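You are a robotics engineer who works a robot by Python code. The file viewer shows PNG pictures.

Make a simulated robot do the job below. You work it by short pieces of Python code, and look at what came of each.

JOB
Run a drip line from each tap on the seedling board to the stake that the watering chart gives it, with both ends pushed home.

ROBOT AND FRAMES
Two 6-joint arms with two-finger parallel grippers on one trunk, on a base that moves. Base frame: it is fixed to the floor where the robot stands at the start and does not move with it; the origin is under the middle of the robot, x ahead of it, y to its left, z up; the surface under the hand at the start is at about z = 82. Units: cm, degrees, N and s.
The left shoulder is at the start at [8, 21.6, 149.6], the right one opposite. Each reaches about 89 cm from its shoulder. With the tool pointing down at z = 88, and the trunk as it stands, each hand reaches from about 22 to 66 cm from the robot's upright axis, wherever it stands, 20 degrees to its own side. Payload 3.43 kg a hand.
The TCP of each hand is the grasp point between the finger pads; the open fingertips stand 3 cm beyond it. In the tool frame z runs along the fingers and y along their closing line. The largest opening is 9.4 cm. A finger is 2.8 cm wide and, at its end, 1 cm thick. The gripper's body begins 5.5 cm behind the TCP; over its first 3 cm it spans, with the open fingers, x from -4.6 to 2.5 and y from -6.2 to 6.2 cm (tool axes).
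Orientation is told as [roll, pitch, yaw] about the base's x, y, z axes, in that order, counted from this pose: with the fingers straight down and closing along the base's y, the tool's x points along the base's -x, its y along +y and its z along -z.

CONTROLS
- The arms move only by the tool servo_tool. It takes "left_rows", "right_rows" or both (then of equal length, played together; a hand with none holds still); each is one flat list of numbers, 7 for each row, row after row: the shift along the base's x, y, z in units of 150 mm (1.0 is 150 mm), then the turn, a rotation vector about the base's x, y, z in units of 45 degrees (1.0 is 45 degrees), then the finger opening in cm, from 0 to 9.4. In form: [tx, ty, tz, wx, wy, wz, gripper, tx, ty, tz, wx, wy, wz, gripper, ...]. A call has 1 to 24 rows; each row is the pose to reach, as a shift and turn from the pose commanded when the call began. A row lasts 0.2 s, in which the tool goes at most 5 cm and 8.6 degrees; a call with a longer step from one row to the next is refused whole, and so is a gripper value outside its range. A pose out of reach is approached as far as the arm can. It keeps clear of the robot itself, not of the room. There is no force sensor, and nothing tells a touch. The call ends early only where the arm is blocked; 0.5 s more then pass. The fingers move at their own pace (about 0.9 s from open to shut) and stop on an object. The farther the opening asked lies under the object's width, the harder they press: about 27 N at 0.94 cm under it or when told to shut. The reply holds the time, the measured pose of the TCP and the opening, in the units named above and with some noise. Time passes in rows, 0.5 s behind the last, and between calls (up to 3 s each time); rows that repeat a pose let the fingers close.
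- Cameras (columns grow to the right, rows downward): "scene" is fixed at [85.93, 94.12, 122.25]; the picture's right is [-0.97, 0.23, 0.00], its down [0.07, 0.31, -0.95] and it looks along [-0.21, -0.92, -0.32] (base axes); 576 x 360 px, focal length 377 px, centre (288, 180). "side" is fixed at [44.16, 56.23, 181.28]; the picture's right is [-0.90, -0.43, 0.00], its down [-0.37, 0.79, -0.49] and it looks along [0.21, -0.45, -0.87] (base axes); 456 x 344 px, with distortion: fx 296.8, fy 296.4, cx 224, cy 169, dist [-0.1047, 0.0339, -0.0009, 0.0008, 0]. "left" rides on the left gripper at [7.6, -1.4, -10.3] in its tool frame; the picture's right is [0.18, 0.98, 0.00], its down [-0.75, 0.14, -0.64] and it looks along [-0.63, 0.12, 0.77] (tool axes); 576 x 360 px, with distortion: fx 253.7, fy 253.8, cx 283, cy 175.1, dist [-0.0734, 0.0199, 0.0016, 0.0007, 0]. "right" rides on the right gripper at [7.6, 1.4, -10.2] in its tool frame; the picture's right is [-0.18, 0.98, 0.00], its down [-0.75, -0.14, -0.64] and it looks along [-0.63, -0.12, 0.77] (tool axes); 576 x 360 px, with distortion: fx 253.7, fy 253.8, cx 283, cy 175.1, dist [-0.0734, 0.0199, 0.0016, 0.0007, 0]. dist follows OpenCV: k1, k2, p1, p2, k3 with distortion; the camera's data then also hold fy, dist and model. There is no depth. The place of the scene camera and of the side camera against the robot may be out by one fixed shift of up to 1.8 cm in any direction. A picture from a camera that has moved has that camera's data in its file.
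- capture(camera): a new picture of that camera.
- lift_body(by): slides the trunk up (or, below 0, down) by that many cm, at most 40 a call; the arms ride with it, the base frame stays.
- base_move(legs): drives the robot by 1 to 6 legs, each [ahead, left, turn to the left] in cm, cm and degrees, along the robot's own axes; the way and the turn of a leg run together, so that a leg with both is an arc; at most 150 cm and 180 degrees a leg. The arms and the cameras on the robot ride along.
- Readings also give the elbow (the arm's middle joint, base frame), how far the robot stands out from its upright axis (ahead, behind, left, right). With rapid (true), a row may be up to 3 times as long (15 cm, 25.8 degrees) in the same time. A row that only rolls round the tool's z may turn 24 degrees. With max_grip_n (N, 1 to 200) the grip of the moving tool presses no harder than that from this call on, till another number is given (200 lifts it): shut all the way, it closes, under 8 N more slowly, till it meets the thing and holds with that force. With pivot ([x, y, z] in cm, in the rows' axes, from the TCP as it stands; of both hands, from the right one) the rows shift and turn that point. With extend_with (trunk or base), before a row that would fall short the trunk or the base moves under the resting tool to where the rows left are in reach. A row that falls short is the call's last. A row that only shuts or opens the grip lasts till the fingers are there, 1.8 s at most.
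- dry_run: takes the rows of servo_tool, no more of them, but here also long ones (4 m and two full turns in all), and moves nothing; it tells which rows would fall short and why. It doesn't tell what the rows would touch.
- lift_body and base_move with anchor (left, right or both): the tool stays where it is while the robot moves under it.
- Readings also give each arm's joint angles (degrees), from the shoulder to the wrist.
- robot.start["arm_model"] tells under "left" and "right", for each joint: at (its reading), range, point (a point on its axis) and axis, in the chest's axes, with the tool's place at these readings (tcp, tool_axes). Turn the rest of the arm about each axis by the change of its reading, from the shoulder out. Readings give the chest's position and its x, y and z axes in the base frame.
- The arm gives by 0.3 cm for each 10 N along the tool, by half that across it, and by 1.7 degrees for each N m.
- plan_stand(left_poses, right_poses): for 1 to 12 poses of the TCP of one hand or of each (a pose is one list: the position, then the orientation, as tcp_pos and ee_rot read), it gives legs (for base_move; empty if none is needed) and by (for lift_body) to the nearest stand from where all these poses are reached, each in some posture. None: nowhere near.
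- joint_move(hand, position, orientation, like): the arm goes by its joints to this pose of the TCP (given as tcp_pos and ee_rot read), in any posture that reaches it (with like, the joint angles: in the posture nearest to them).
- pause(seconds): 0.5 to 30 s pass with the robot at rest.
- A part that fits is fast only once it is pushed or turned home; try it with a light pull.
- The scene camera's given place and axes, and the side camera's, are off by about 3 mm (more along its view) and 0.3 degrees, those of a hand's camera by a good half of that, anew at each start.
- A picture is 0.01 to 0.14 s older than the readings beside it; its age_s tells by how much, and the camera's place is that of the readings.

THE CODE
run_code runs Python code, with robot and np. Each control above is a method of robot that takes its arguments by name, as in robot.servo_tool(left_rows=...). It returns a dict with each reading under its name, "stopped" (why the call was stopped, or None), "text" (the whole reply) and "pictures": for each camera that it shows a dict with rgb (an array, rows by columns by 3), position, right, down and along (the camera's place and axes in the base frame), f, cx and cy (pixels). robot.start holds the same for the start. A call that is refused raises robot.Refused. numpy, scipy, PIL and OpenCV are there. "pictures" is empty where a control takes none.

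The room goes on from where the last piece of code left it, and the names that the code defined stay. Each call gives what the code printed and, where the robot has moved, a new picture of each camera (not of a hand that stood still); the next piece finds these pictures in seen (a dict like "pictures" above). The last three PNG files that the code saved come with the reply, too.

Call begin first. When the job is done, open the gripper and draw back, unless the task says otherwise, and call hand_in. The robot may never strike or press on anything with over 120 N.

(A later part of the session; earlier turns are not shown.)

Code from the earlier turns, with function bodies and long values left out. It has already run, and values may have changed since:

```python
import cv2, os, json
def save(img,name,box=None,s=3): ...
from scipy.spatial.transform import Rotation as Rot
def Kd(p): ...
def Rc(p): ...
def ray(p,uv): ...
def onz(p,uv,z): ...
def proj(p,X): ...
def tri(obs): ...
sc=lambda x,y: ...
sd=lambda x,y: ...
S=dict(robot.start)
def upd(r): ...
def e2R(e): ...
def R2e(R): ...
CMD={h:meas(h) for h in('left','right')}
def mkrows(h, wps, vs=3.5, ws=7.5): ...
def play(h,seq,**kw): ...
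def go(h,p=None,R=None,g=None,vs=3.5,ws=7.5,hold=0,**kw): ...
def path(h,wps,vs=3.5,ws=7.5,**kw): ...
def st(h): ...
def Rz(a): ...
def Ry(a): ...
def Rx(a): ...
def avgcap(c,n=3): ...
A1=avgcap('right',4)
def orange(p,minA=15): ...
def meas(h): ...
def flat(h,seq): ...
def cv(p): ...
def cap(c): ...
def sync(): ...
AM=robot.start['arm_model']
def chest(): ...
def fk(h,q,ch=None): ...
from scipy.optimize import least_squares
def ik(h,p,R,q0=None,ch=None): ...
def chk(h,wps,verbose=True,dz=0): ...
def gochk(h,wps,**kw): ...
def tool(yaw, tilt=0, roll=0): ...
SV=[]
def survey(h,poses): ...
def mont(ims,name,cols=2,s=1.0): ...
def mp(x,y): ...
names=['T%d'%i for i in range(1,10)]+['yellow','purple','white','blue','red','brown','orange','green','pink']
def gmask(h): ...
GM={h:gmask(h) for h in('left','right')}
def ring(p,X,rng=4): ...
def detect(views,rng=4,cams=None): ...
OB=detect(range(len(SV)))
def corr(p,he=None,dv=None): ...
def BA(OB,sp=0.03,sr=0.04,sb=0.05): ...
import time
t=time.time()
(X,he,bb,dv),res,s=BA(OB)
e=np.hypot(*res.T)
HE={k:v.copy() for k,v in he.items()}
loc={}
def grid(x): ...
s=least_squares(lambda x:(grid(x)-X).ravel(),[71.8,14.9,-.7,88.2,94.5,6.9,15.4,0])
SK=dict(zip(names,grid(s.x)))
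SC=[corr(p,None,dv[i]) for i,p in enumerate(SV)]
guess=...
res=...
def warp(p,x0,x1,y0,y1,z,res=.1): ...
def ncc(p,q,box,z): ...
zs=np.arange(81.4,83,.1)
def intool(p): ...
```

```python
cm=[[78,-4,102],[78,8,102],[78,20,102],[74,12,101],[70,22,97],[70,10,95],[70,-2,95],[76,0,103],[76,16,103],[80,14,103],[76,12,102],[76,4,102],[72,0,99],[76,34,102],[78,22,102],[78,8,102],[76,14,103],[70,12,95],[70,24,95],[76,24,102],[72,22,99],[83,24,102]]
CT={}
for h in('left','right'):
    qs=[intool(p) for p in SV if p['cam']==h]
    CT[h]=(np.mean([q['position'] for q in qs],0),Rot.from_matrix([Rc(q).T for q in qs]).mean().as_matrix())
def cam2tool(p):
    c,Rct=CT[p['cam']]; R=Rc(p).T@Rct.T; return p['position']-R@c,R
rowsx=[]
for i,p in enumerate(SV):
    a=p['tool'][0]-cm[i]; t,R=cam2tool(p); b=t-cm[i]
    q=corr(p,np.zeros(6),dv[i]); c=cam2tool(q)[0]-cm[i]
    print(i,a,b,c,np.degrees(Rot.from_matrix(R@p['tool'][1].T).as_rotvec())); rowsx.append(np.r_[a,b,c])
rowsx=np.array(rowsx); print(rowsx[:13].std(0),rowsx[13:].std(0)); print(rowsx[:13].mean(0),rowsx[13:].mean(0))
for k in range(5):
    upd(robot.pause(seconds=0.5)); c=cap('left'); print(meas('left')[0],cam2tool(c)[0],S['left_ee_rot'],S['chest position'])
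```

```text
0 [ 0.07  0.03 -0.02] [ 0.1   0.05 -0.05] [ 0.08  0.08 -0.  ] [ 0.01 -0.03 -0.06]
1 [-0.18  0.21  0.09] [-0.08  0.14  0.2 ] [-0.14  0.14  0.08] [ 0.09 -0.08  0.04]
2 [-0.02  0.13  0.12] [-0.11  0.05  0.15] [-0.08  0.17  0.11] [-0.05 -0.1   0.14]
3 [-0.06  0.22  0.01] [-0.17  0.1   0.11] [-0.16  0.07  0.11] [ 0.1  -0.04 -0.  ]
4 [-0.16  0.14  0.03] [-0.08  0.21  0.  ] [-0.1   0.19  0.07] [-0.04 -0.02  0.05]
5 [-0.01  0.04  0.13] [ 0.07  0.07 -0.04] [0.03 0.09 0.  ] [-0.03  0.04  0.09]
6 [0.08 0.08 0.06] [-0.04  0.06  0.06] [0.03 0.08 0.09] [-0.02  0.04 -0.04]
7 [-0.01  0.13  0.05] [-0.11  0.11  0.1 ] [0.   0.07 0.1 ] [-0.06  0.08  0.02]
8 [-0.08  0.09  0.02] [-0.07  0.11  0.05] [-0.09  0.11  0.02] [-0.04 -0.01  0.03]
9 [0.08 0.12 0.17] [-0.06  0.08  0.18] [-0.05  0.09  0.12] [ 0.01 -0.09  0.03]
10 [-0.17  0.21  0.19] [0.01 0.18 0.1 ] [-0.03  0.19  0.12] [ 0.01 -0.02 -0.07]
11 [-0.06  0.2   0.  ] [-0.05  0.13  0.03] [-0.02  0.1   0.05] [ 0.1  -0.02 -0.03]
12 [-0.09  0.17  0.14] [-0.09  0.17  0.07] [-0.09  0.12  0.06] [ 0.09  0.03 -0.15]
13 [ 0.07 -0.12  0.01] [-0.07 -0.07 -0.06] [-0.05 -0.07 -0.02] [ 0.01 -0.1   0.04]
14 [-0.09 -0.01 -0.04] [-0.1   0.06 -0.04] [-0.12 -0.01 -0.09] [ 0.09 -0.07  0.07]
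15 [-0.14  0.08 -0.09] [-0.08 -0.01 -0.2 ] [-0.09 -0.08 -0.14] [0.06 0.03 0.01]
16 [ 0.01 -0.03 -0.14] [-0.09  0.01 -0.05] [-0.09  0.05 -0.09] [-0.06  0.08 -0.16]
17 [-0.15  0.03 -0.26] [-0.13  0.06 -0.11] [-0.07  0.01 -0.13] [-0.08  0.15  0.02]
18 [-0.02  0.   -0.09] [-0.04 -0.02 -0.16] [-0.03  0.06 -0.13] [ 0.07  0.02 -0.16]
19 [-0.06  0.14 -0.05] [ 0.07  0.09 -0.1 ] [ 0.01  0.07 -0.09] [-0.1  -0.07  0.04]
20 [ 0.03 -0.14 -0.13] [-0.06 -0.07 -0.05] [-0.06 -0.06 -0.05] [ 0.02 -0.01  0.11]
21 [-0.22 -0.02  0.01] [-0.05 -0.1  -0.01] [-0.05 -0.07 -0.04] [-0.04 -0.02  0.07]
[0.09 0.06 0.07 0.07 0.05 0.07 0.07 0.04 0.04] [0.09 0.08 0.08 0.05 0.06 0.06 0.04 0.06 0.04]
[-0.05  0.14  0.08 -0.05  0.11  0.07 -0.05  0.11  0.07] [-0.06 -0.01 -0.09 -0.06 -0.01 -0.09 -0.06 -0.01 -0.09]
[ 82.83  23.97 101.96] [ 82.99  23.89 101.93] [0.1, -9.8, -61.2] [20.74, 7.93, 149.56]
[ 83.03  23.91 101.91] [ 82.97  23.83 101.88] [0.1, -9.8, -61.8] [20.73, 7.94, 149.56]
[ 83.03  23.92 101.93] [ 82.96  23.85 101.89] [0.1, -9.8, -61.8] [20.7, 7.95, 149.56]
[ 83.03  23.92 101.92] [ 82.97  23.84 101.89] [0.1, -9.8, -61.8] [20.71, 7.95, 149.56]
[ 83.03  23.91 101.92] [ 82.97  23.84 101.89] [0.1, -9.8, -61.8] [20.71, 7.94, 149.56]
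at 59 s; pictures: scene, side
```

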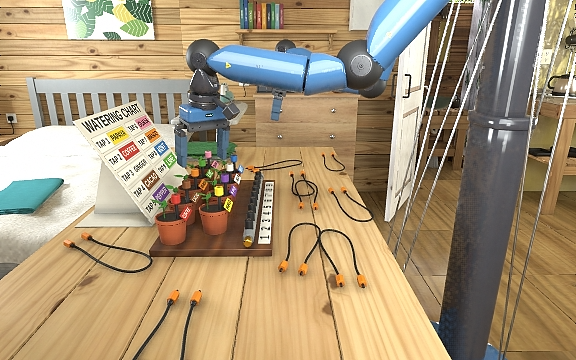

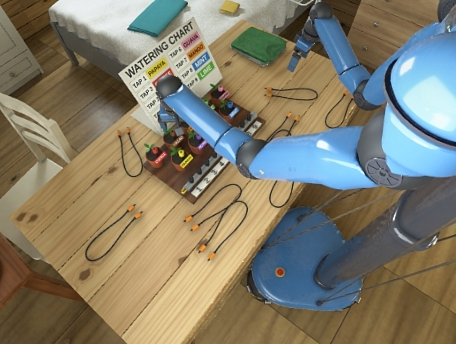

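```python
def toolcam(h):
    p=dict([q for q in SV if q['cam']==h][0]); c,Rct=CT[h]; p['position']=c; p['right'],p['down'],p['along']=Rct.T; return corr(p)
TC={h:toolcam(h) for h in CT}
def onplane(p,uv,n,d):
    o,v=ray(p,uv); n=np.array(n,float); return o+v*(d-o@n)/(v@n)
for uv,y in [((363.2,99),4.7),((363.6,140.6),4.7),((198.6,127.2),-4.7),((215.2,163.2),-4.7)]: print(onplane(TC['right'],uv,[0,1,0],y))
# fixed cameras: shift fit
scn=cap('scene'); sid=cap('side')
obs=[('yellow',(676,388),(445,607)),('red',(503,420),(341,596)),('blue',(736,262),(638,414)),('pink',(632,246),(602,348)),('T1',(797,513),(484,710))]
FX={}
for c,p,fn,k in(('scene',scn,sc,1),('side',sid,sd,2)):
    def f(x):
        q=corr(p,np.zeros(6),x); return np.r_[np.concatenate([proj(q,SK[o[0]])-fn(*o[k]) for o in obs])/.5,(x[:3]-[0.3,0.6,1.5])/.7,x[3:]/.3]
    s=least_squares(f,np.zeros(6)); FX[c]=s.x; print(c,s.x,np.abs(s.fun[:10]).max()*.5)
def Rud(u,d,b=45):
    u=np.array(u,float); d=np.array(d,float); b=np.radians(b)
    z=np.cos(b)*u+np.sin(b)*d; x=np.sin(b)*u-np.cos(b)*d; return np.c_[x,np.cross(z,x),z]
def hd(a): return np.array([np.cos(np.radians(a)),np.sin(np.radians(a)),0])
DN=np.array([0,0,-1.])
def Rpick(a,b=45): return Rud(hd(a),DN,b)
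def Rins(a,b=45): return Rud(DN,hd(a),b)
print(np.abs(Rins(20)-tool(20,45)).max())
def iks(h,p,R,dz=0):
    ch=chest(); ch=(ch[0]+[0,0,dz],ch[1]); out=[]
    for s5,s7 in[(0,0),(60,90),(-60,-90),(60,-90),(-60,90),(0,170),(0,-170)]:
        q,e,m=ik(h,np.array(p,float),R,[0,20,0,70,s5,-80,s7],ch); q=(q+180)%360-180
        rg=np.array(AM[h]['range']); mg=np.minimum(q-rg[:,0],rg[:,1]-q); mg[2]=999
        if e<.05 and q[3]>-15 and not any(np.abs(q-o[0]).max()<3 for o in out): out.append((q,mg.min()))
    return [(o[0].round(0).tolist(),round(o[1])) for o in out]
print('L7',iks('right',[48.8,-1,85.3],Rpick(-90)))
print('L7 left',iks('left',[48.8,-1,85.3],Rpick(-90)))
print('L8',iks('right',[46,-46,85.3],Rpick(-90)))
print('L3',iks('left',[64,43,85.3],Rpick(90)))
print('T6',iks('right',SK['T6']+[-2.4,0,3],Rins(0)))
for a in(0,-45,-70,-90):
    print('pink',a,iks('left',SK['pink']-2.4*hd(a)+[0,0,3],Rins(a),-20),iks('right',SK['pink']-2.4*hd(a)+[0,0,3],Rins(a),-20))
```

```text
[1.48 4.7  2.75]
[-1.1   4.7   2.55]
[ 1.53 -4.7   2.68]
[-1.21 -4.7   2.76]
scene [ 0.07  1.07  0.9   0.   -0.18 -0.26] 0.7035364996927456
side [ 0.19  1.41  1.71  0.24 -0.04  0.04] 0.5042205839766041
2.220446049250313e-16
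L7 [([-46.0, -1.0, 0.0, 73.0, -30.0, -105.0, -43.0], 10), ([-46.0, -1.0, 0.0, 73.0, 150.0, 105.0, 137.0], 10)]
L7 left [([-42.0, -5.0, 0.0, 77.0, 45.0, -48.0, 108.0], 61), ([-42.0, -5.0, 0.0, 77.0, -135.0, 48.0, -72.0], 29)]
L8 [([49.0, -6.0, 0.0, 78.0, -43.0, -44.0, -114.0], 58), ([49.0, -6.0, 0.0, 78.0, 137.0, 44.0, 66.0], 27)]
L3 [([-8.0, 9.0, 0.0, 61.0, -45.0, -81.0, -70.0], 34), ([-8.0, 9.0, 0.0, 61.0, 135.0, 81.0, 110.0], 29)]
T6 [([-35.0, -0.0, 0.0, 83.0, -33.0, -49.0, 50.0], 64)]
pink 0 [([-41.0, 41.0, 0.0, 69.0, -29.0, -75.0, 40.0], 40)] [([-7.0, 20.0, 0.0, 106.0, -5.0, -81.0, 6.0], 34)]
pink -45 [([-28.0, 36.0, 0.0, 78.0, 13.0, -71.0, -16.0], 44)] [([-20.0, 31.0, 0.0, 88.0, -40.0, -94.0, 53.0], 21)]
pink -70 [([-22.0, 43.0, 0.0, 65.0, 33.0, -77.0, -47.0], 38)] [([-21.0, 43.0, 0.0, 66.0, -47.0, -104.0, 77.0], 11)]
pink -90 [([-19.0, 55.0, 0.0, 42.0, 43.0, -82.0, -72.0], 33)] [([-20.0, 57.0, 0.0, 39.0, -44.0, -108.0, 101.0], 7), ([-20.0, 57.0, 0.0, 39.0, 136.0, 108.0, -79.0], 7)]
at 59 s; pictures: none, as the robot has not moved
```

```python
def capc(c,n=2):
    p=avgcap(c,n)
    return corr(p) if c in HE else corr(p,np.zeros(6),FX[c])
st('left')
wps=[([66,22,104],tool(-10,10),3.4),([55,10,100],tool(60,-10),None),([48.8,1.5,92],Rpick(-90),None,3)]
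chk('left',wps)
```

```text
left p [ 83.03  23.91 101.92] err [ 0.03 -0.09 -0.08] rot [0.1, -9.8, -61.8] rerr [ 0.22  0.05 -0.28] gap 9.39 q [-7.4, 32.4, 0.0, 66.6, 6.6, -91.6, -42.3] elb [54.06, 20.38, 120.82] t 59.2
chk left n 18 worst margin 4.8 (7, array([ -27.,    4.,    0.,  108.,    3., -110.,   59.])) end q [-38. -11.   0.  95.  40. -60. 115.] elbow z 113.2 jump 14
at 59 s; pictures: none, as the robot has not moved
```

```python
gochk('left',wps); st('left')
c=capc('left',3); save(c,'a.png',None,2)
```

```text
left p [48.74  1.57 91.94] err [-0.06  0.07 -0.06] rot [0.3, 45.0, 78.5] rerr [-0.    0.21 -0.21] gap 3.44 q [-38.3, -10.6, 0.0, 95.0, 40.1, -59.9, 115.1] elb [31.07, 30.03, 113.39] t 65.1
at 65 s; pictures: scene, left, side, a.png
```

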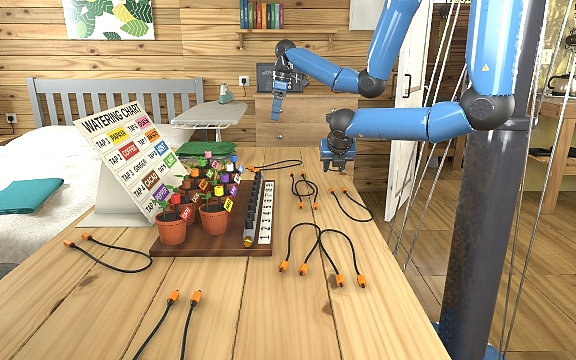

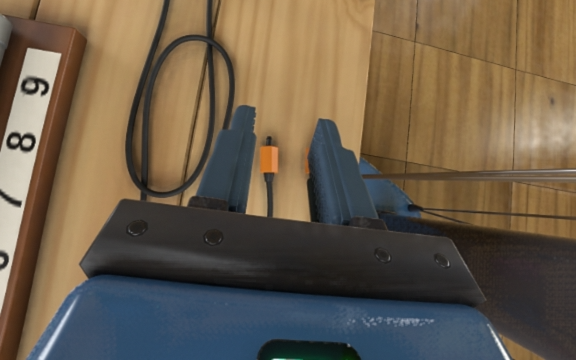

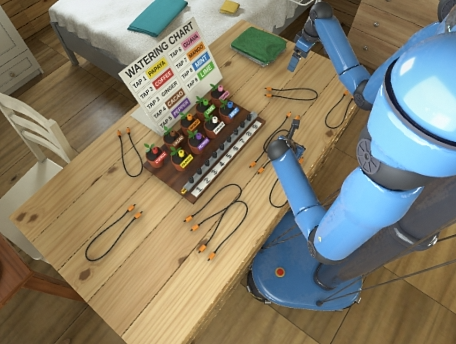

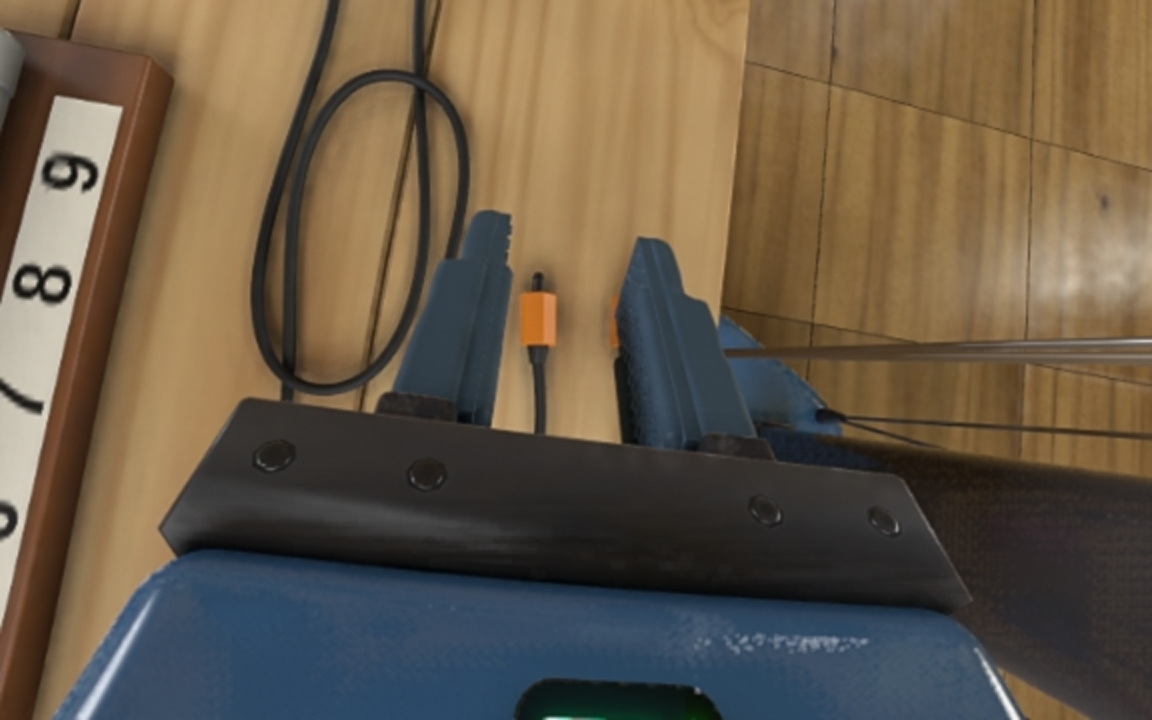

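```python
DIM=dict(L=2.4,Rv=.87,tip=1.0,rt=.26,col=.75,rc=.42)
def frame(u,ref=None):
    u=np.array(u,float); u=u/np.linalg.norm(u)
    if ref is None: ref=np.array([0,0,1.]) if abs(u[2])<.8 else np.array([1.,0,0])
    a=ref-(ref@u)*u; a/=np.linalg.norm(a); return u,a,np.cross(u,a)
def parts(c,u,roll,D=None,ref=None):
    D=D or DIM; u,a,b=frame(u,ref)
    def ringp(s,r,n,ph=0):
        t=np.radians(ph)+np.arange(n)*2*np.pi/n; return c+s*u+r*(np.outer(np.cos(t),a)+np.outer(np.sin(t),b))
    L=D['L']/2
    return (np.r_[ringp(-L,D['Rv'],6,30+roll),ringp(L,D['Rv'],6,30+roll)],
            np.r_[ringp(L,D['rt'],12),ringp(L+D['tip']-.25,D['rt'],12),ringp(L+D['tip'],D['rt']*.7,12)],
            np.r_[ringp(-L,D['rc']*1.1,12),ringp(-L-D['col'],D['rc']*.85,12)])
def sdist(uv,px):
    h=cv2.convexHull(uv.astype(np.float32),returnPoints=False).ravel(); q=uv[h]; e=np.roll(q,-1,0)-q
    n=np.c_[e[:,1],-e[:,0]]; n/=np.linalg.norm(n,axis=1)[:,None]+1e-9
    if ((q.mean(0)-q)*n).sum()>0: n=-n
    return (px@n.T-(q*n).sum(1)).max(1)
def soft(d,w=.45): return 1/(1+np.exp(np.clip(d/w,-30,30)))
def maps(p):
    im=p['rgb'].astype(float); r,g,b=im[...,0],im[...,1],im[...,2]
    O=np.clip(((r-g)/(r+25)-.2)/(.33-.2),0,1)*np.clip(((g-b)/(g+15)-.17)/.13,0,1)*np.clip((r-70)/30,0,1)
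    Dk=np.clip((125-r)/65,0,1)
    Bl=cv2.dilate(((b>r*1.22+3)).astype(np.uint8),np.ones((3,3)))>0
    return O,Dk,Bl
def cfit(cams,c0,u0,z=None,flatu=False,wd=.6,roll0=0,dims=False,prior=None,usecol=True):
    c0=np.array(c0,float); u0,a0,b0=frame(u0); data=[]
    for p in cams:
        O,Dk,Bl=maps(p); uv=proj(p,np.concatenate(parts(c0,u0,0)))
        x0,y0=np.maximum(np.floor(uv.min(0)-8),0).astype(int); x1,y1=np.ceil(uv.max(0)+8).astype(int); x1=min(x1,O.shape[1]); y1=min(y1,O.shape[0])
        yy,xx=np.mgrid[y0:y1,x0:x1]; k=~Bl[yy,xx]; xx,yy=xx[k],yy[k]
        data.append((p,np.c_[xx,yy].astype(float),O[yy,xx],Dk[yy,xx]))
    def un(x):
        c=c0+x[:3]; u=u0+np.radians(x[3])*a0+np.radians(x[4])*b0
        if z is not None: c[2]=z
        if flatu: u[2]=0
        D=dict(DIM)
        if dims: D.update(L=DIM['L']+x[6],Rv=DIM['Rv']+x[7],tip=DIM['tip']+x[8])
        return c,u/np.linalg.norm(u),roll0+x[5],D
    def f(x,w):
        c,u,ro,D=un(x); B,Tp,Cl=parts(c,u,ro,D,a0); r=[]
        for p,px,O,Dk in data:
            mb=soft(sdist(proj(p,B),px),w); r.append(mb-O)
            if wd:
                dt=sdist(proj(p,Tp),px); r.append(wd*(1-mb)*soft(dt-2.5,.6)*(soft(dt,w)-Dk)*(1-O))
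                if usecol:
                    dc=sdist(proj(p,Cl),px); r.append(wd*.6*(1-mb)*soft(dc-2,.6)*(soft(dc,w)-Dk)*(1-O))
        r.append(x*np.array([.05,.05,.05,.005,.005,.03,1,1,1]))
        if prior: r.append(prior(c,u))
        return np.concatenate(r)
    x=np.zeros(9)
    for w in(1.5,.45):
        s=least_squares(f,x+1e-4,args=(w,),x_scale=[.1,.1,.1,3,3,10,.1,.1,.1],diff_step=None,max_nfev=30); x=s.x
    c,u,ro,D=un(x); return dict(c=c,u=u,roll=ro,D=D,cost=s.cost,ref=a0)
def crop(p,X,half=40,s=6,fit=None,marks=()):
    u=proj(p,X); x0=int(round(u[0]))-half; y0=int(round(u[1]))-half
    M=np.array([[s,0,-(x0-.5)*s-.5],[0,s,-(y0-.5)*s-.5]],float); im=cv2.warpAffine(p['rgb'],M,(2*half*s,2*half*s),flags=cv2.INTER_CUBIC)
    tf=lambda q:(np.atleast_2d(q)@M[:,:2].T+M[:,2])
    if fit:
        for Pp in parts(fit['c'],fit['u'],fit['roll'],fit['D'],fit['ref']):
            cv2.polylines(im,[cv2.convexHull(tf(proj(p,Pp)).astype(np.float32)).astype(np.int32)],True,(0,255,255),1)
    for m in marks:
        q=tf(proj(p,m)).astype(np.int32)
        if len(q)==1: cv2.drawMarker(im,tuple(int(v) for v in q[0]),(255,0,255),cv2.MARKER_CROSS,10,1)
        else: cv2.polylines(im,[q],False,(255,0,255),1)
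    return im
def ang(u): return np.degrees(np.arctan2(u[1],u[0]))
ZT=82.0; ZC=82.75
g=onz(c,(269.5,159),ZC)
F=cfit([c],g,hd(-95),z=ZC,flatu=True,dims=True); print(F,ang(F['u']))
A1c=corr(dict(cv(A1),cam='right'))
F2=cfit([A1c],onz(A1c,(308.5,92),ZC),hd(-90),z=ZC,flatu=True,dims=True); print(F2)
F3=cfit([A1c],onz(A1c,(308.5,140),ZC),hd(-90),z=ZC,flatu=True,dims=True); print(F3)
mont([crop(c,F['c'],35,7,F),crop(A1c,F2['c'],35,7,F2),crop(A1c,F3['c'],35,7,F3)],'a.png',3)
```

```text
{'c': array([48.89, -0.05, 82.75]), 'u': array([ 0.13, -0.99,  0.  ]), 'roll': np.float64(-6.979869359762803), 'D': {'L': np.float64(2.2253829795440265), 'Rv': np.float64(0.8124891533754561), 'tip': np.float64(0.9137546504694101), 'rt': 0.26, 'col': 0.75, 'rc': 0.42}, 'cost': np.float64(4.213198026385414), 'ref': array([0., 0., 1.])} -82.54354737950123
{'c': array([ 56.38, -17.94,  82.75]), 'u': array([ 0.02, -1.  ,  0.  ]), 'roll': np.float64(4.609312464243292), 'D': {'L': np.float64(2.3107760889172546), 'Rv': np.float64(0.7732577815029047), 'tip': np.float64(0.8617543545114131), 'rt': 0.26, 'col': 0.75, 'rc': 0.42}, 'cost': np.float64(3.7039041896189366), 'ref': array([0., 0., 1.])}
{'c': array([ 60.31, -17.65,  82.75]), 'u': array([ 0.07, -1.  ,  0.  ]), 'roll': np.float64(11.079422428427918), 'D': {'L': np.float64(2.2915724590163347), 'Rv': np.float64(0.7387062168921708), 'tip': np.float64(0.852645888665341), 'rt': 0.26, 'col': 0.75, 'rc': 0.42}, 'cost': np.float64(3.273758666804064), 'ref': array([0., 0., 1.])}
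at 65 s; pictures: a.png
```

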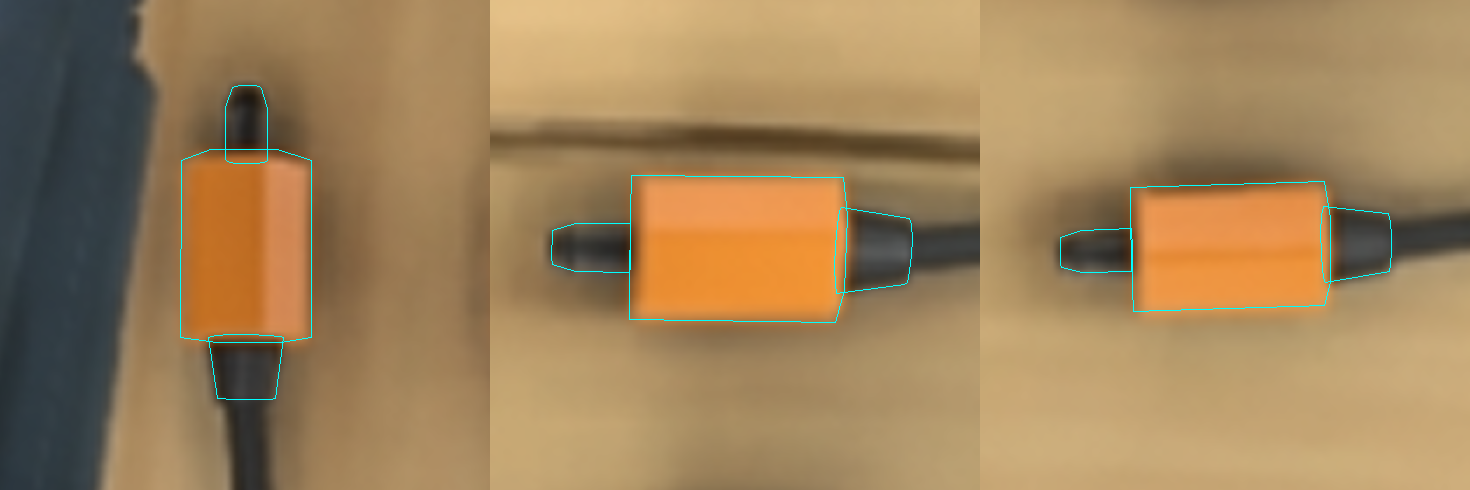

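```python
def cr(p,x,y,half=24,s=10):
    M=np.array([[s,0,-(x-half)*s],[0,s,-(y-half)*s]],float); return cv2.warpAffine(p['rgb'],M,(2*half*s,2*half*s),flags=cv2.INTER_CUBIC)
mont([cr(SV[4],527,35),cr(SV[6],37,60),cr(SV[6],84,90),cr(SV[18],505,120),cr(SV[18],462,140),cr(SV[2],540,12)],'a.png',3)
```

```text
at 65 s; pictures: a.png
```

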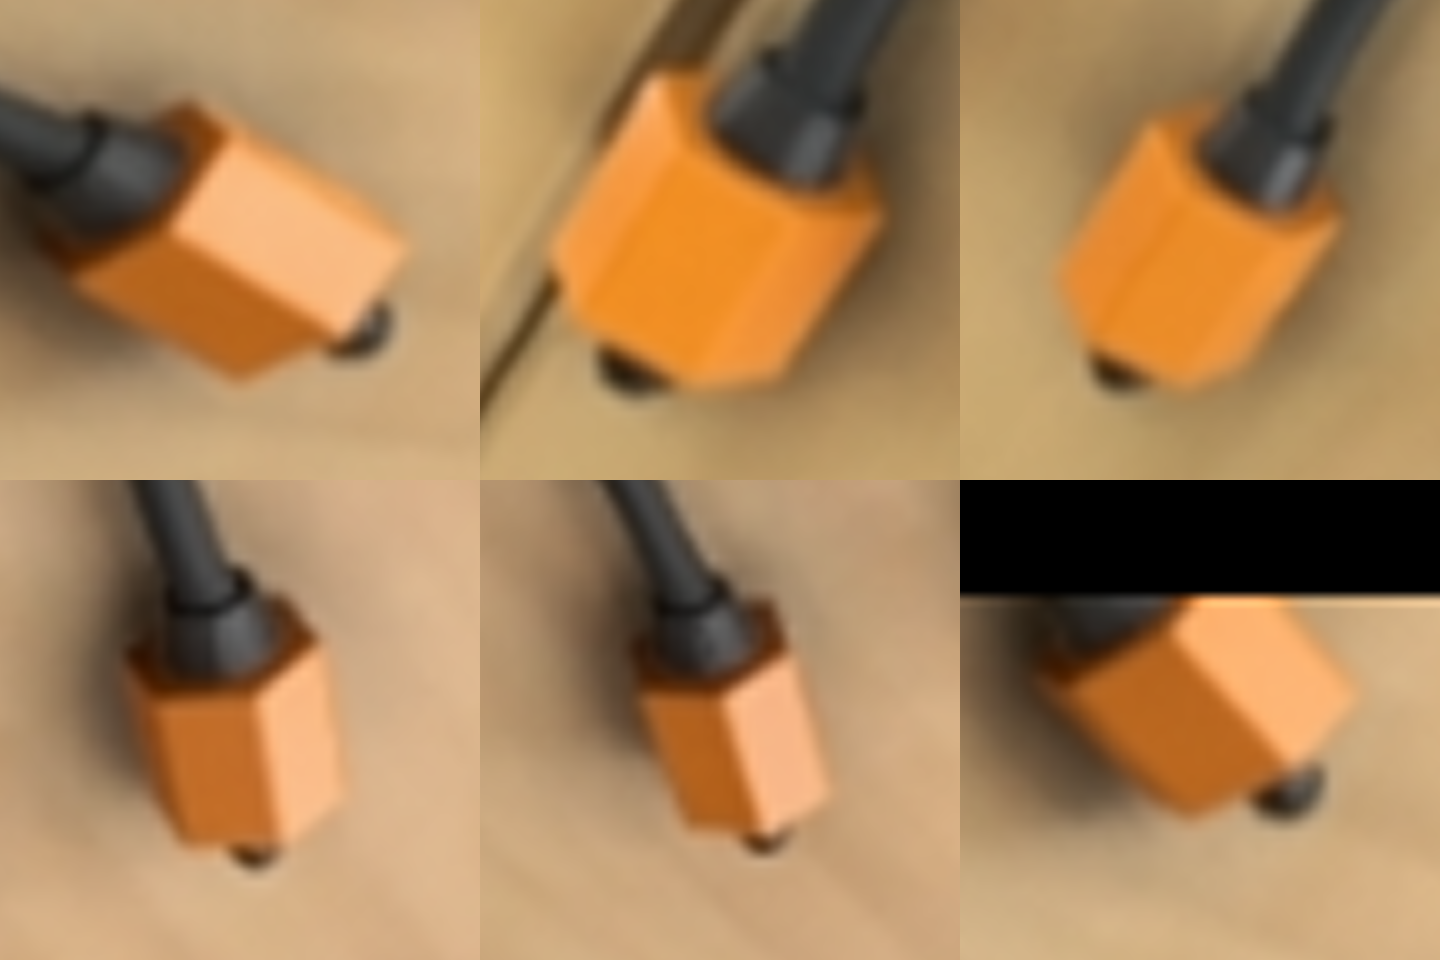

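```python
DIM.update(L=2.22,Rv=.8,tip=.92); ZC=82.7
OFF={'left':np.array([-.06,-.01,-.09]),'right':np.array([-.05,.11,.07])}  # true - commanded
KC=np.array([-1.4,0,3.])
def graspose(h,c,u,zk=82.1,back=.45,b=45):
    a=ang(u); R=Rpick(a,b); K=np.array([c[0],c[1],zk])-back*hd(a)
    return K-R@KC-OFF[h],R
F=cfit([c],g,hd(-85),z=ZC,flatu=True); print(F['c'],ang(F['u']))
p,R=graspose('left',F['c'],F['u'],84)
gochk('left',[(p,R,3.2,3)]); st('left')
c=capc('left',3); F=cfit([c],F['c'],F['u'],z=ZC,flatu=True); print(F['c'],ang(F['u']))
ims=[crop(c,F['c'],60,4,F)]
for zk in(82.5,82.25,82.05):
    p,R=graspose('left',F['c'],F['u'],zk); go('left',p,R,hold=2); st('left')
    c=capc('left',2); print(zk,cam2tool(cap('left'))[0]-CMD['left'][0]-OFF['left'])
ims.append(crop(c,F['c'],60,4,F)); mont(ims,'a.png',2)
```

```text
[48.89 -0.06 82.7 ] -82.5900928590787
left p [48.7   1.45 87.1 ] err [-0.04 -0.07 -0.1 ] rot [-0.3, 45.1, 85.8] rerr [-0.07 -0.22  0.1 ] gap 3.24 q [-41.3, -10.7, 0.0, 86.0, 40.5, -46.0, 117.3] elb [30.82, 29.93, 113.18] t 66.4
[48.97  0.06 82.7 ] -82.31952156159325
left p [48.75  1.69 85.69] err [-0.07  0.06 -0.01] rot [-0.3, 45.1, 86.1] rerr [-0.07 -0.22  0.13] gap 3.24 q [-41.1, -9.9, 0.0, 82.4, 42.2, -43.8, 115.0] elb [31.28, 29.68, 113.0] t 67.1
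82.5 [ 0.08 -0.    0.06]
left p [48.73  1.59 85.43] err [-0.09 -0.05 -0.02] rot [-0.2, 45.1, 86.1] rerr [-0.08 -0.15  0.06] gap 3.24 q [-41.1, -9.8, 0.0, 81.9, 42.5, -43.5, 114.6] elb [31.24, 29.43, 113.32] t 67.8
82.25 [0.02 0.09 0.03]
left p [48.75  1.69 85.25] err [-0.07  0.06 -0.  ] rot [-0.3, 45.1, 86.1] rerr [-0.07 -0.22  0.13] gap 3.24 q [-41.2, -9.5, 0.0, 81.2, 42.7, -43.1, 114.3] elb [31.27, 29.36, 113.11] t 68.5
82.05 [ 0.14 -0.14  0.04]
at 69 s; pictures: scene, left, side, a.png
```

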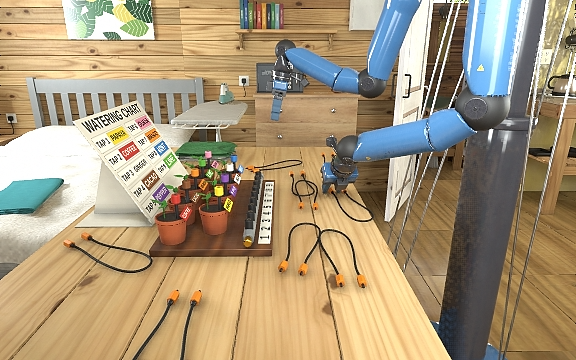

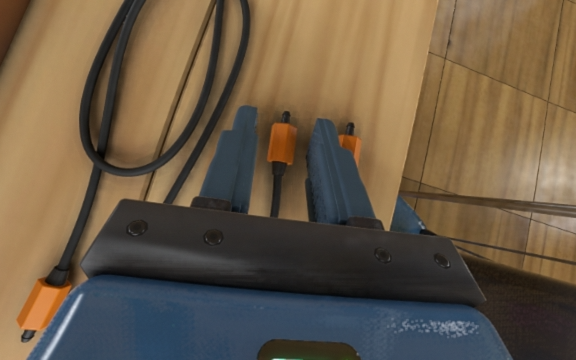

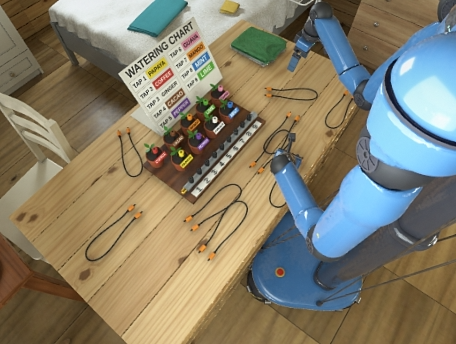

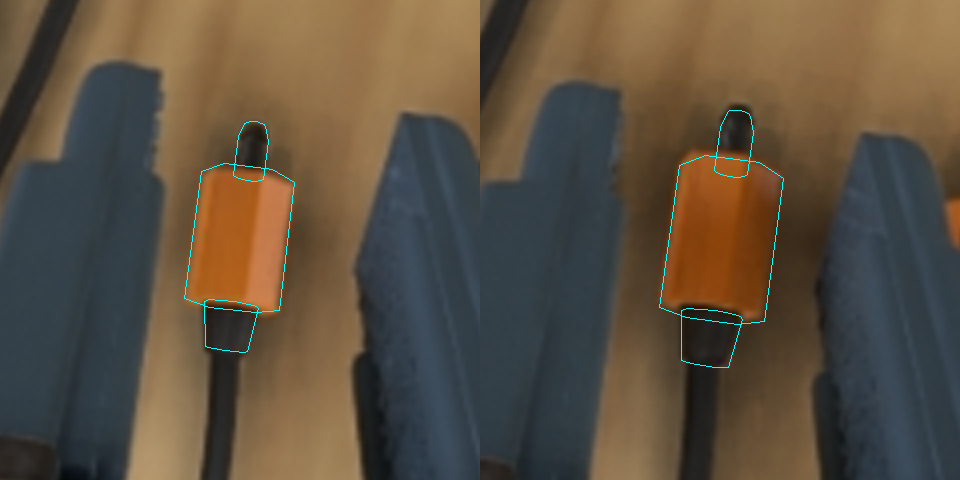

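```python
go('left',g=0,hold=1); st('left')
c1=capc('left',2)
go('left',CMD['left'][0]+[0,0,6],vs=2,hold=2); st('left')
c2=capc('left',2)
mont([cr(c1,283,140,60,4),cr(c2,283,140,60,4)],'a.png',2)
```

```text
left p [48.76  1.7  85.22] err [-0.06  0.06 -0.03] rot [-0.3, 45.1, 86.1] rerr [-0.07 -0.22  0.13] gap 1.4 q [-41.2, -9.5, 0.0, 81.2, 42.7, -43.1, 114.3] elb [31.24, 28.96, 113.48] t 69.5
left p [48.6   1.58 91.24] err [-0.22 -0.05 -0.01] rot [-0.2, 45.1, 86.1] rerr [-0.08 -0.15  0.06] gap 1.4 q [-41.1, -12.8, 0.0, 95.6, 36.2, -51.8, 123.8] elb [30.09, 30.7, 113.53] t 70.8
at 71 s; pictures: scene, left, side, a.png
```

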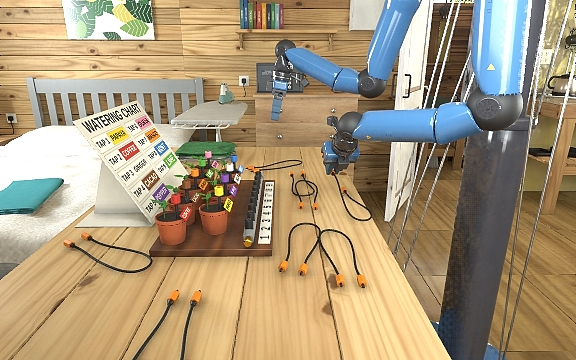

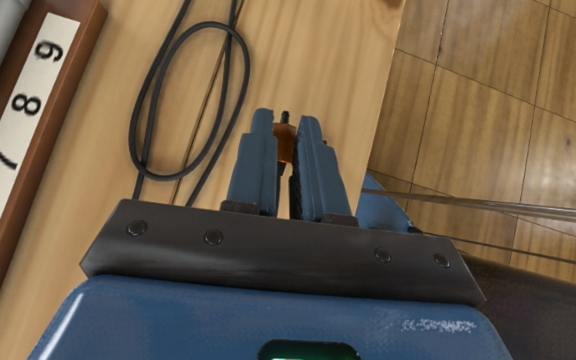

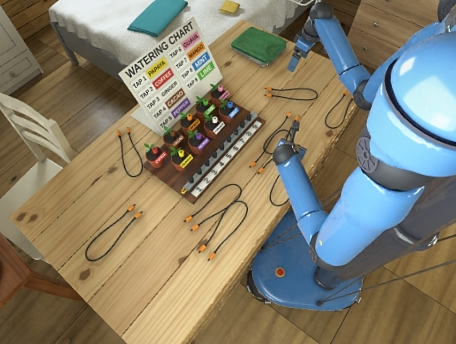

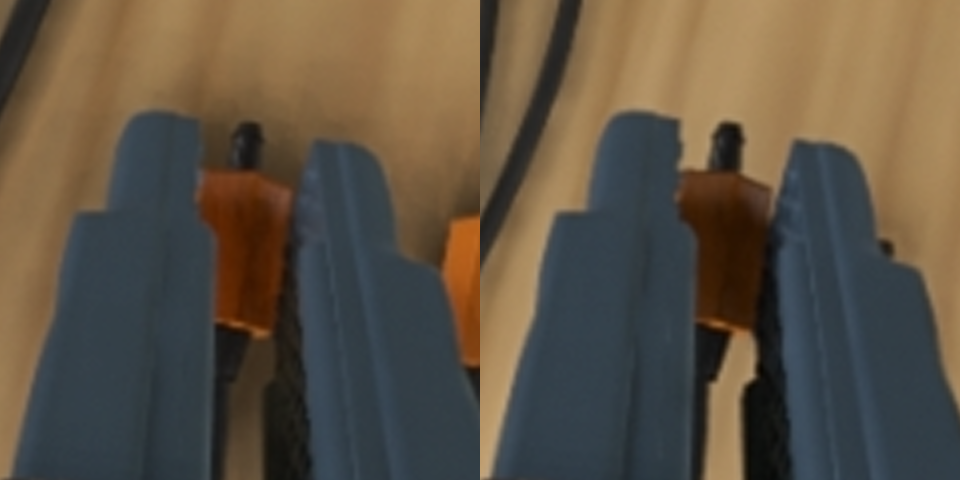

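```python
def held_est(h):  # nominal connector pose in the tool frame
    u=np.array([.7071,0,.7071]); d=np.array([-.7071,0,.7071]); return KC+.45*u-.68*d,u
wps=[([52,3,98],None,None),([60,10,98],Rins(0),None,2)]
gochk('left',wps,vs=2.5,ws=6); st('left')
s1=capc('scene',1); s2=capc('side',1)
save(s1,'a.png',(180,90,400,290),4); save(s2,'b.png',(180,80,340,230),5)
```

```text
left p [59.84 10.01 97.94] err [-0.16  0.01 -0.06] rot [-0.2, -45.1, -11.3] rerr [-0.14 -0.1   0.06] gap 1.39 q [-51.4, -8.8, 0.0, 104.1, -36.6, -67.9, 57.1] elb [31.77, 29.47, 113.43] t 76.6
at 77 s; pictures: scene, left, side, a.png, b.png
```

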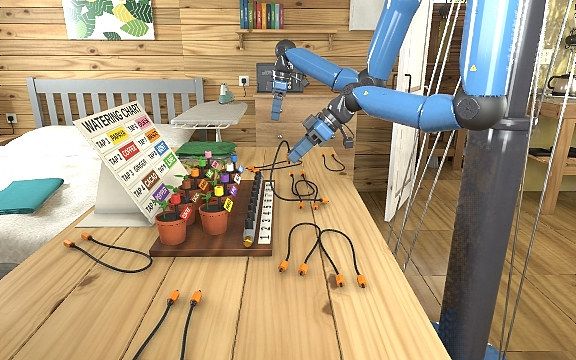

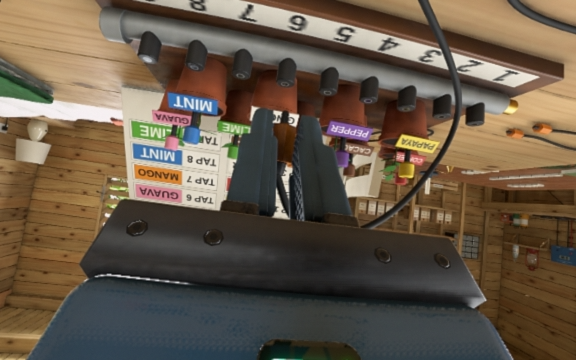

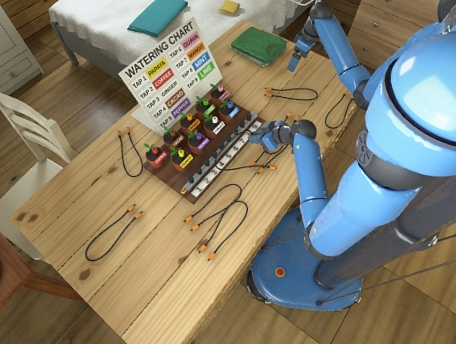

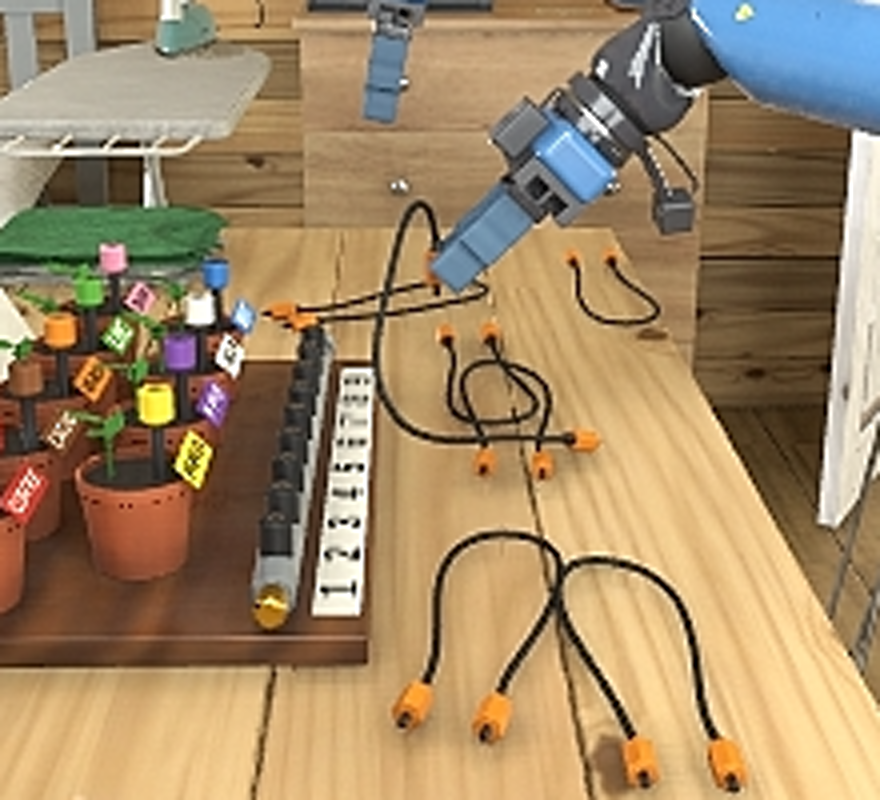

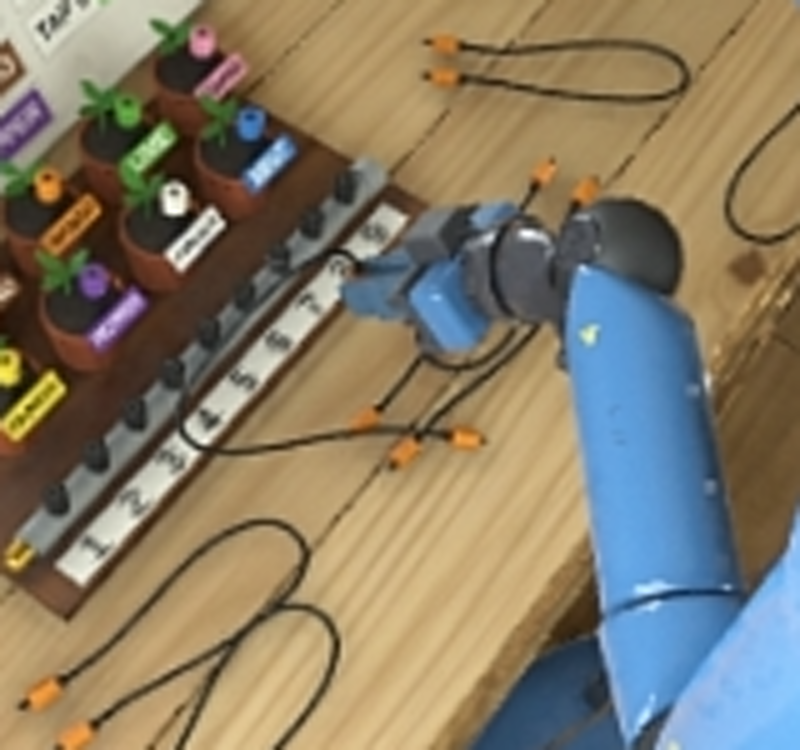

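```python
import datetime; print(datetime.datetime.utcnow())
gochk('right',[([62,-24,102],Rins(30),None)])
gochk('left',[([58,14,108],Rins(-20),None)],vs=2.5)
r=upd(robot.lift_body(by=-15,anchor='both')); print(r['text'][-500:]); st('left'); st('right')
gochk('left',[([58,18,122],Rins(-45),None,3)],vs=2.5); st('left')
upd(robot.pause(seconds=2))
s1=capc('scene',1); s2=capc('side',1)
save(s1,'a.png',(180,40,400,290),4)
```

```text
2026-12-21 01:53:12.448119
d out of reach, approached as far as the arm can: row 1
right_tcp_pos: [55.82, -35.74, 102.23]
right_ee_rot: [0.1, -45.1, 18.6]
right_finger_gap: 9.42
right_joint angles: [43.6, -1.1, 0.0, 125.5, 44.3, -103.6, -54.4]
right_elbow: [25.94, -17.22, 101.5]
trunk travel left (down, up): [-70.9, 13.1]
robot x, y, heading: [21.02, 8.02, -11.5]
stands out: [48.7, 37.2, 37.8, 49.4]
chest position: [20.72, 7.85, 138.1]
chest axes: [[0.9802, -0.1979, -0.0001], [0.1979, 0.9802, 0.0], [0.0001, -0.0001, 1.0]]
left p [ 57.94  13.88 108.09] err [-0.06 -0.12  0.09] rot [0.4, -44.8, -31.8] rerr [ 0.33  0.09 -0.02] gap 1.39 q [-39.9, -7.7, 0.0, 145.3, -14.0, -94.4, 13.0] elb [31.83, 28.43, 101.62] t 85.8
right p [ 61.82 -23.89 102.23] err [-0.18  0.11  0.23] rot [0.1, -45.1, 18.6] rerr [ 0.11 -0.05  0.17] gap 9.42 q [43.6, -1.1, 0.0, 125.5, 44.3, -103.6, -54.4] elb [25.94, -17.22, 101.5] t 85.8
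chk left n 6 worst margin -16.0 (2, array([ -14.,   19.,    0.,  156.,   29., -131.,   -3.])) end q [ -14.   19.    0.  156.   29. -131.   -3.] elbow z 101.8 jump 18
Traceback (most recent call last):
  File "code25", line 6, in <module>
    gochk('left',[([58,18,122],Rins(-45),None,3)],vs=2.5); st('left')
    ~~~~~^^^^^^^^^^^^^^^^^^^^^^^^^^^^^^^^^^^^^^^^^^^^^^^^
  File "code8", line 25, in gochk
    chk(h,wps); raise RuntimeError('path not ok')
                ^^^^^^^^^^^^^^^^^^^^^^^^^^^^^^^^^
RuntimeError: path not ok
at 86 s; pictures: scene, right, left, side
```

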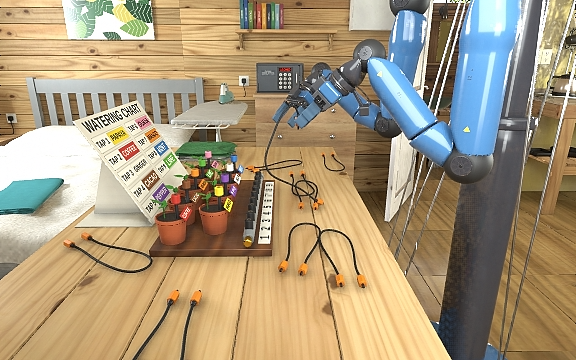

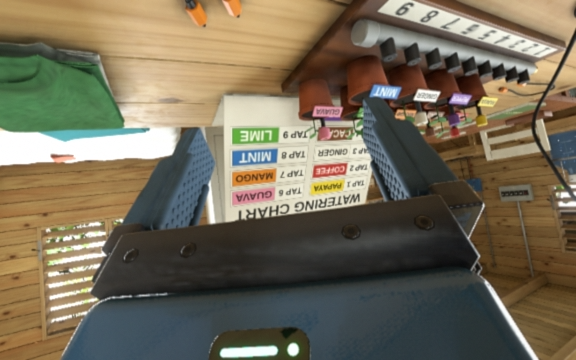

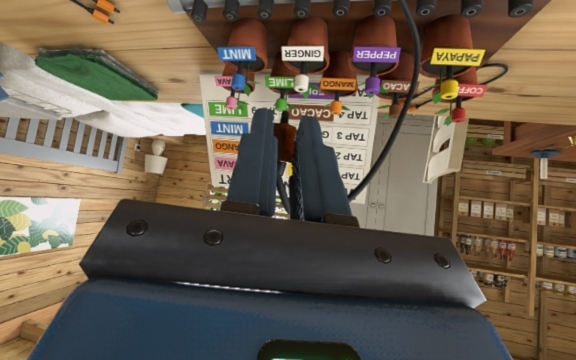

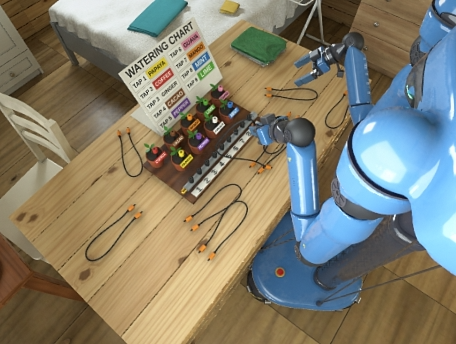

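```python
for dz in(0,11.5):
  for p in([62,14,120],[66,10,120],[66,18,120]):
    for a,t in((-20,45),(-45,45),(-30,60),(-45,70)):
        print(dz,p,a,t,iks('left',p,tool(a,t),dz)[:1])
```

```text
0 [62, 14, 120] -20 45 [([-34.0, 18.0, 0.0, 148.0, -11.0, -121.0, 4.0], -6)]
0 [62, 14, 120] -45 45 [([-20.0, 18.0, 0.0, 147.0, 20.0, -121.0, -7.0], -6)]
0 [62, 14, 120] -30 60 [([-28.0, 5.0, 0.0, 152.0, 2.0, -97.0, -1.0], -5)]
0 [62, 14, 120] -45 70 [([-15.0, -1.0, 0.0, 150.0, 28.0, -83.0, -15.0], -3)]
0 [66, 10, 120] -20 45 [([-36.0, 22.0, 0.0, 137.0, -12.0, -115.0, 6.0], 0)]
0 [66, 10, 120] -45 45 [([-24.0, 23.0, 0.0, 137.0, 16.0, -115.0, -8.0], 0)]
0 [66, 10, 120] -30 60 [([-31.0, 11.0, 0.0, 143.0, -1.0, -94.0, 1.0], 4)]
0 [66, 10, 120] -45 70 [([-21.0, 5.0, 0.0, 142.0, 23.0, -80.0, -13.0], 5)]
0 [66, 18, 120] -20 45 [([-22.0, 19.0, 0.0, 145.0, -2.0, -119.0, 1.0], -4)]
0 [66, 18, 120] -45 45 [([-10.0, 20.0, 0.0, 141.0, 28.0, -119.0, -12.0], -4)]
0 [66, 18, 120] -30 60 [([-15.0, 8.0, 0.0, 148.0, 13.0, -97.0, -6.0], -1)]
0 [66, 18, 120] -45 70 [([-4.0, 3.0, 0.0, 145.0, 38.0, -85.0, -21.0], 2)]
11.5 [62, 14, 120] -20 45 [([-34.0, -2.0, 0.0, 141.0, -10.0, -94.0, 9.0], 6)]
11.5 [62, 14, 120] -45 45 [([-20.0, -1.0, 0.0, 140.0, 17.0, -96.0, -16.0], 7)]
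11.5 [62, 14, 120] -30 60 [([-28.0, -13.0, 0.0, 141.0, 2.0, -68.0, -2.0], 6)]
11.5 [62, 14, 120] -45 70 [([-15.0, -16.0, 0.0, 137.0, 33.0, -59.0, -30.0], 10)]
11.5 [66, 10, 120] -20 45 [([-36.0, 6.0, 0.0, 131.0, -11.0, -93.0, 11.0], 16)]
11.5 [66, 10, 120] -45 45 [([-24.0, 6.0, 0.0, 131.0, 14.0, -93.0, -14.0], 16)]
11.5 [66, 10, 120] -30 60 [([-31.0, -4.0, 0.0, 133.0, -1.0, -69.0, 1.0], 14)]
11.5 [66, 10, 120] -45 70 [([-21.0, -8.0, 0.0, 130.0, 27.0, -57.0, -24.0], 17)]
11.5 [66, 18, 120] -20 45 [([-22.0, 0.0, 0.0, 138.0, -1.0, -93.0, 1.0], 9)]
11.5 [66, 18, 120] -45 45 [([-10.0, 3.0, 0.0, 135.0, 24.0, -97.0, -23.0], 12)]
11.5 [66, 18, 120] -30 60 [([-15.0, -9.0, 0.0, 138.0, 14.0, -70.0, -12.0], 9)]
11.5 [66, 18, 120] -45 70 [([-4.0, -11.0, 0.0, 133.0, 43.0, -65.0, -38.0], 14)]
at 86 s; pictures: none, as the robot has not moved
```

```python
OL={'left':[],'right':[]}
def note_off(h):
    OL[h].append(meas(h)[0]-CMD[h][0]); OL[h].append(cam2tool(cap(h))[0]-CMD[h][0]); OL[h]=OL[h][-16:]; OFF[h]=np.mean(OL[h],0)
def lift(by,anchor=None):
    z0=S['chest position'][2]
    r=upd(robot.lift_body(by=by,anchor=anchor) if anchor else robot.lift_body(by=by)); upd(robot.pause(seconds=.5))
    for h in CMD:
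        if anchor not in(h,'both'): CMD[h]=(CMD[h][0]+[0,0,S['chest position'][2]-z0],CMD[h][1])
        if np.linalg.norm(meas(h)[0]-CMD[h][0])>.6: CMD[h]=meas(h); print('resync',h)
        OL[h]=[]; note_off(h)
    print('chest z',S['chest position'][2],OFF)
gochk('left',[([60,11,108],Rins(-25),None)],vs=2.5) if 0 else go('left',[60,11,108],Rins(-25),vs=2.5)
lift(11.5); st('left'); st('right')
upd(robot.pause(seconds=2))
s1=capc('scene',1); s2=capc('side',1)
save(s1,'a.png',(180,40,400,290),4)
```

```text
resync right
chest z 149.12 {'left': array([-0.15, -0.1 ,  0.48]), 'right': array([ 0.03, -0.06, -0.08])}
left p [ 59.82  10.89 119.49] err [-0.18 -0.11  0.46] rot [-0.2, -44.9, -36.2] rerr [-0.09  0.15  0.16] gap 1.39 q [-39.2, -2.7, 0.0, 140.7, -9.9, -93.8, 9.6] elb [33.89, 26.18, 112.74] t 92.6
right p [ 61.9  -23.88 113.61] err [0. 0. 0.] rot [0.1, -45.1, 18.6] rerr [0. 0. 0.] gap 9.42 q [43.5, -0.9, 0.0, 125.8, 44.3, -103.9, -54.1] elb [25.98, -17.28, 113.18] t 92.6
at 95 s; pictures: scene, right, left, side, a.png
```

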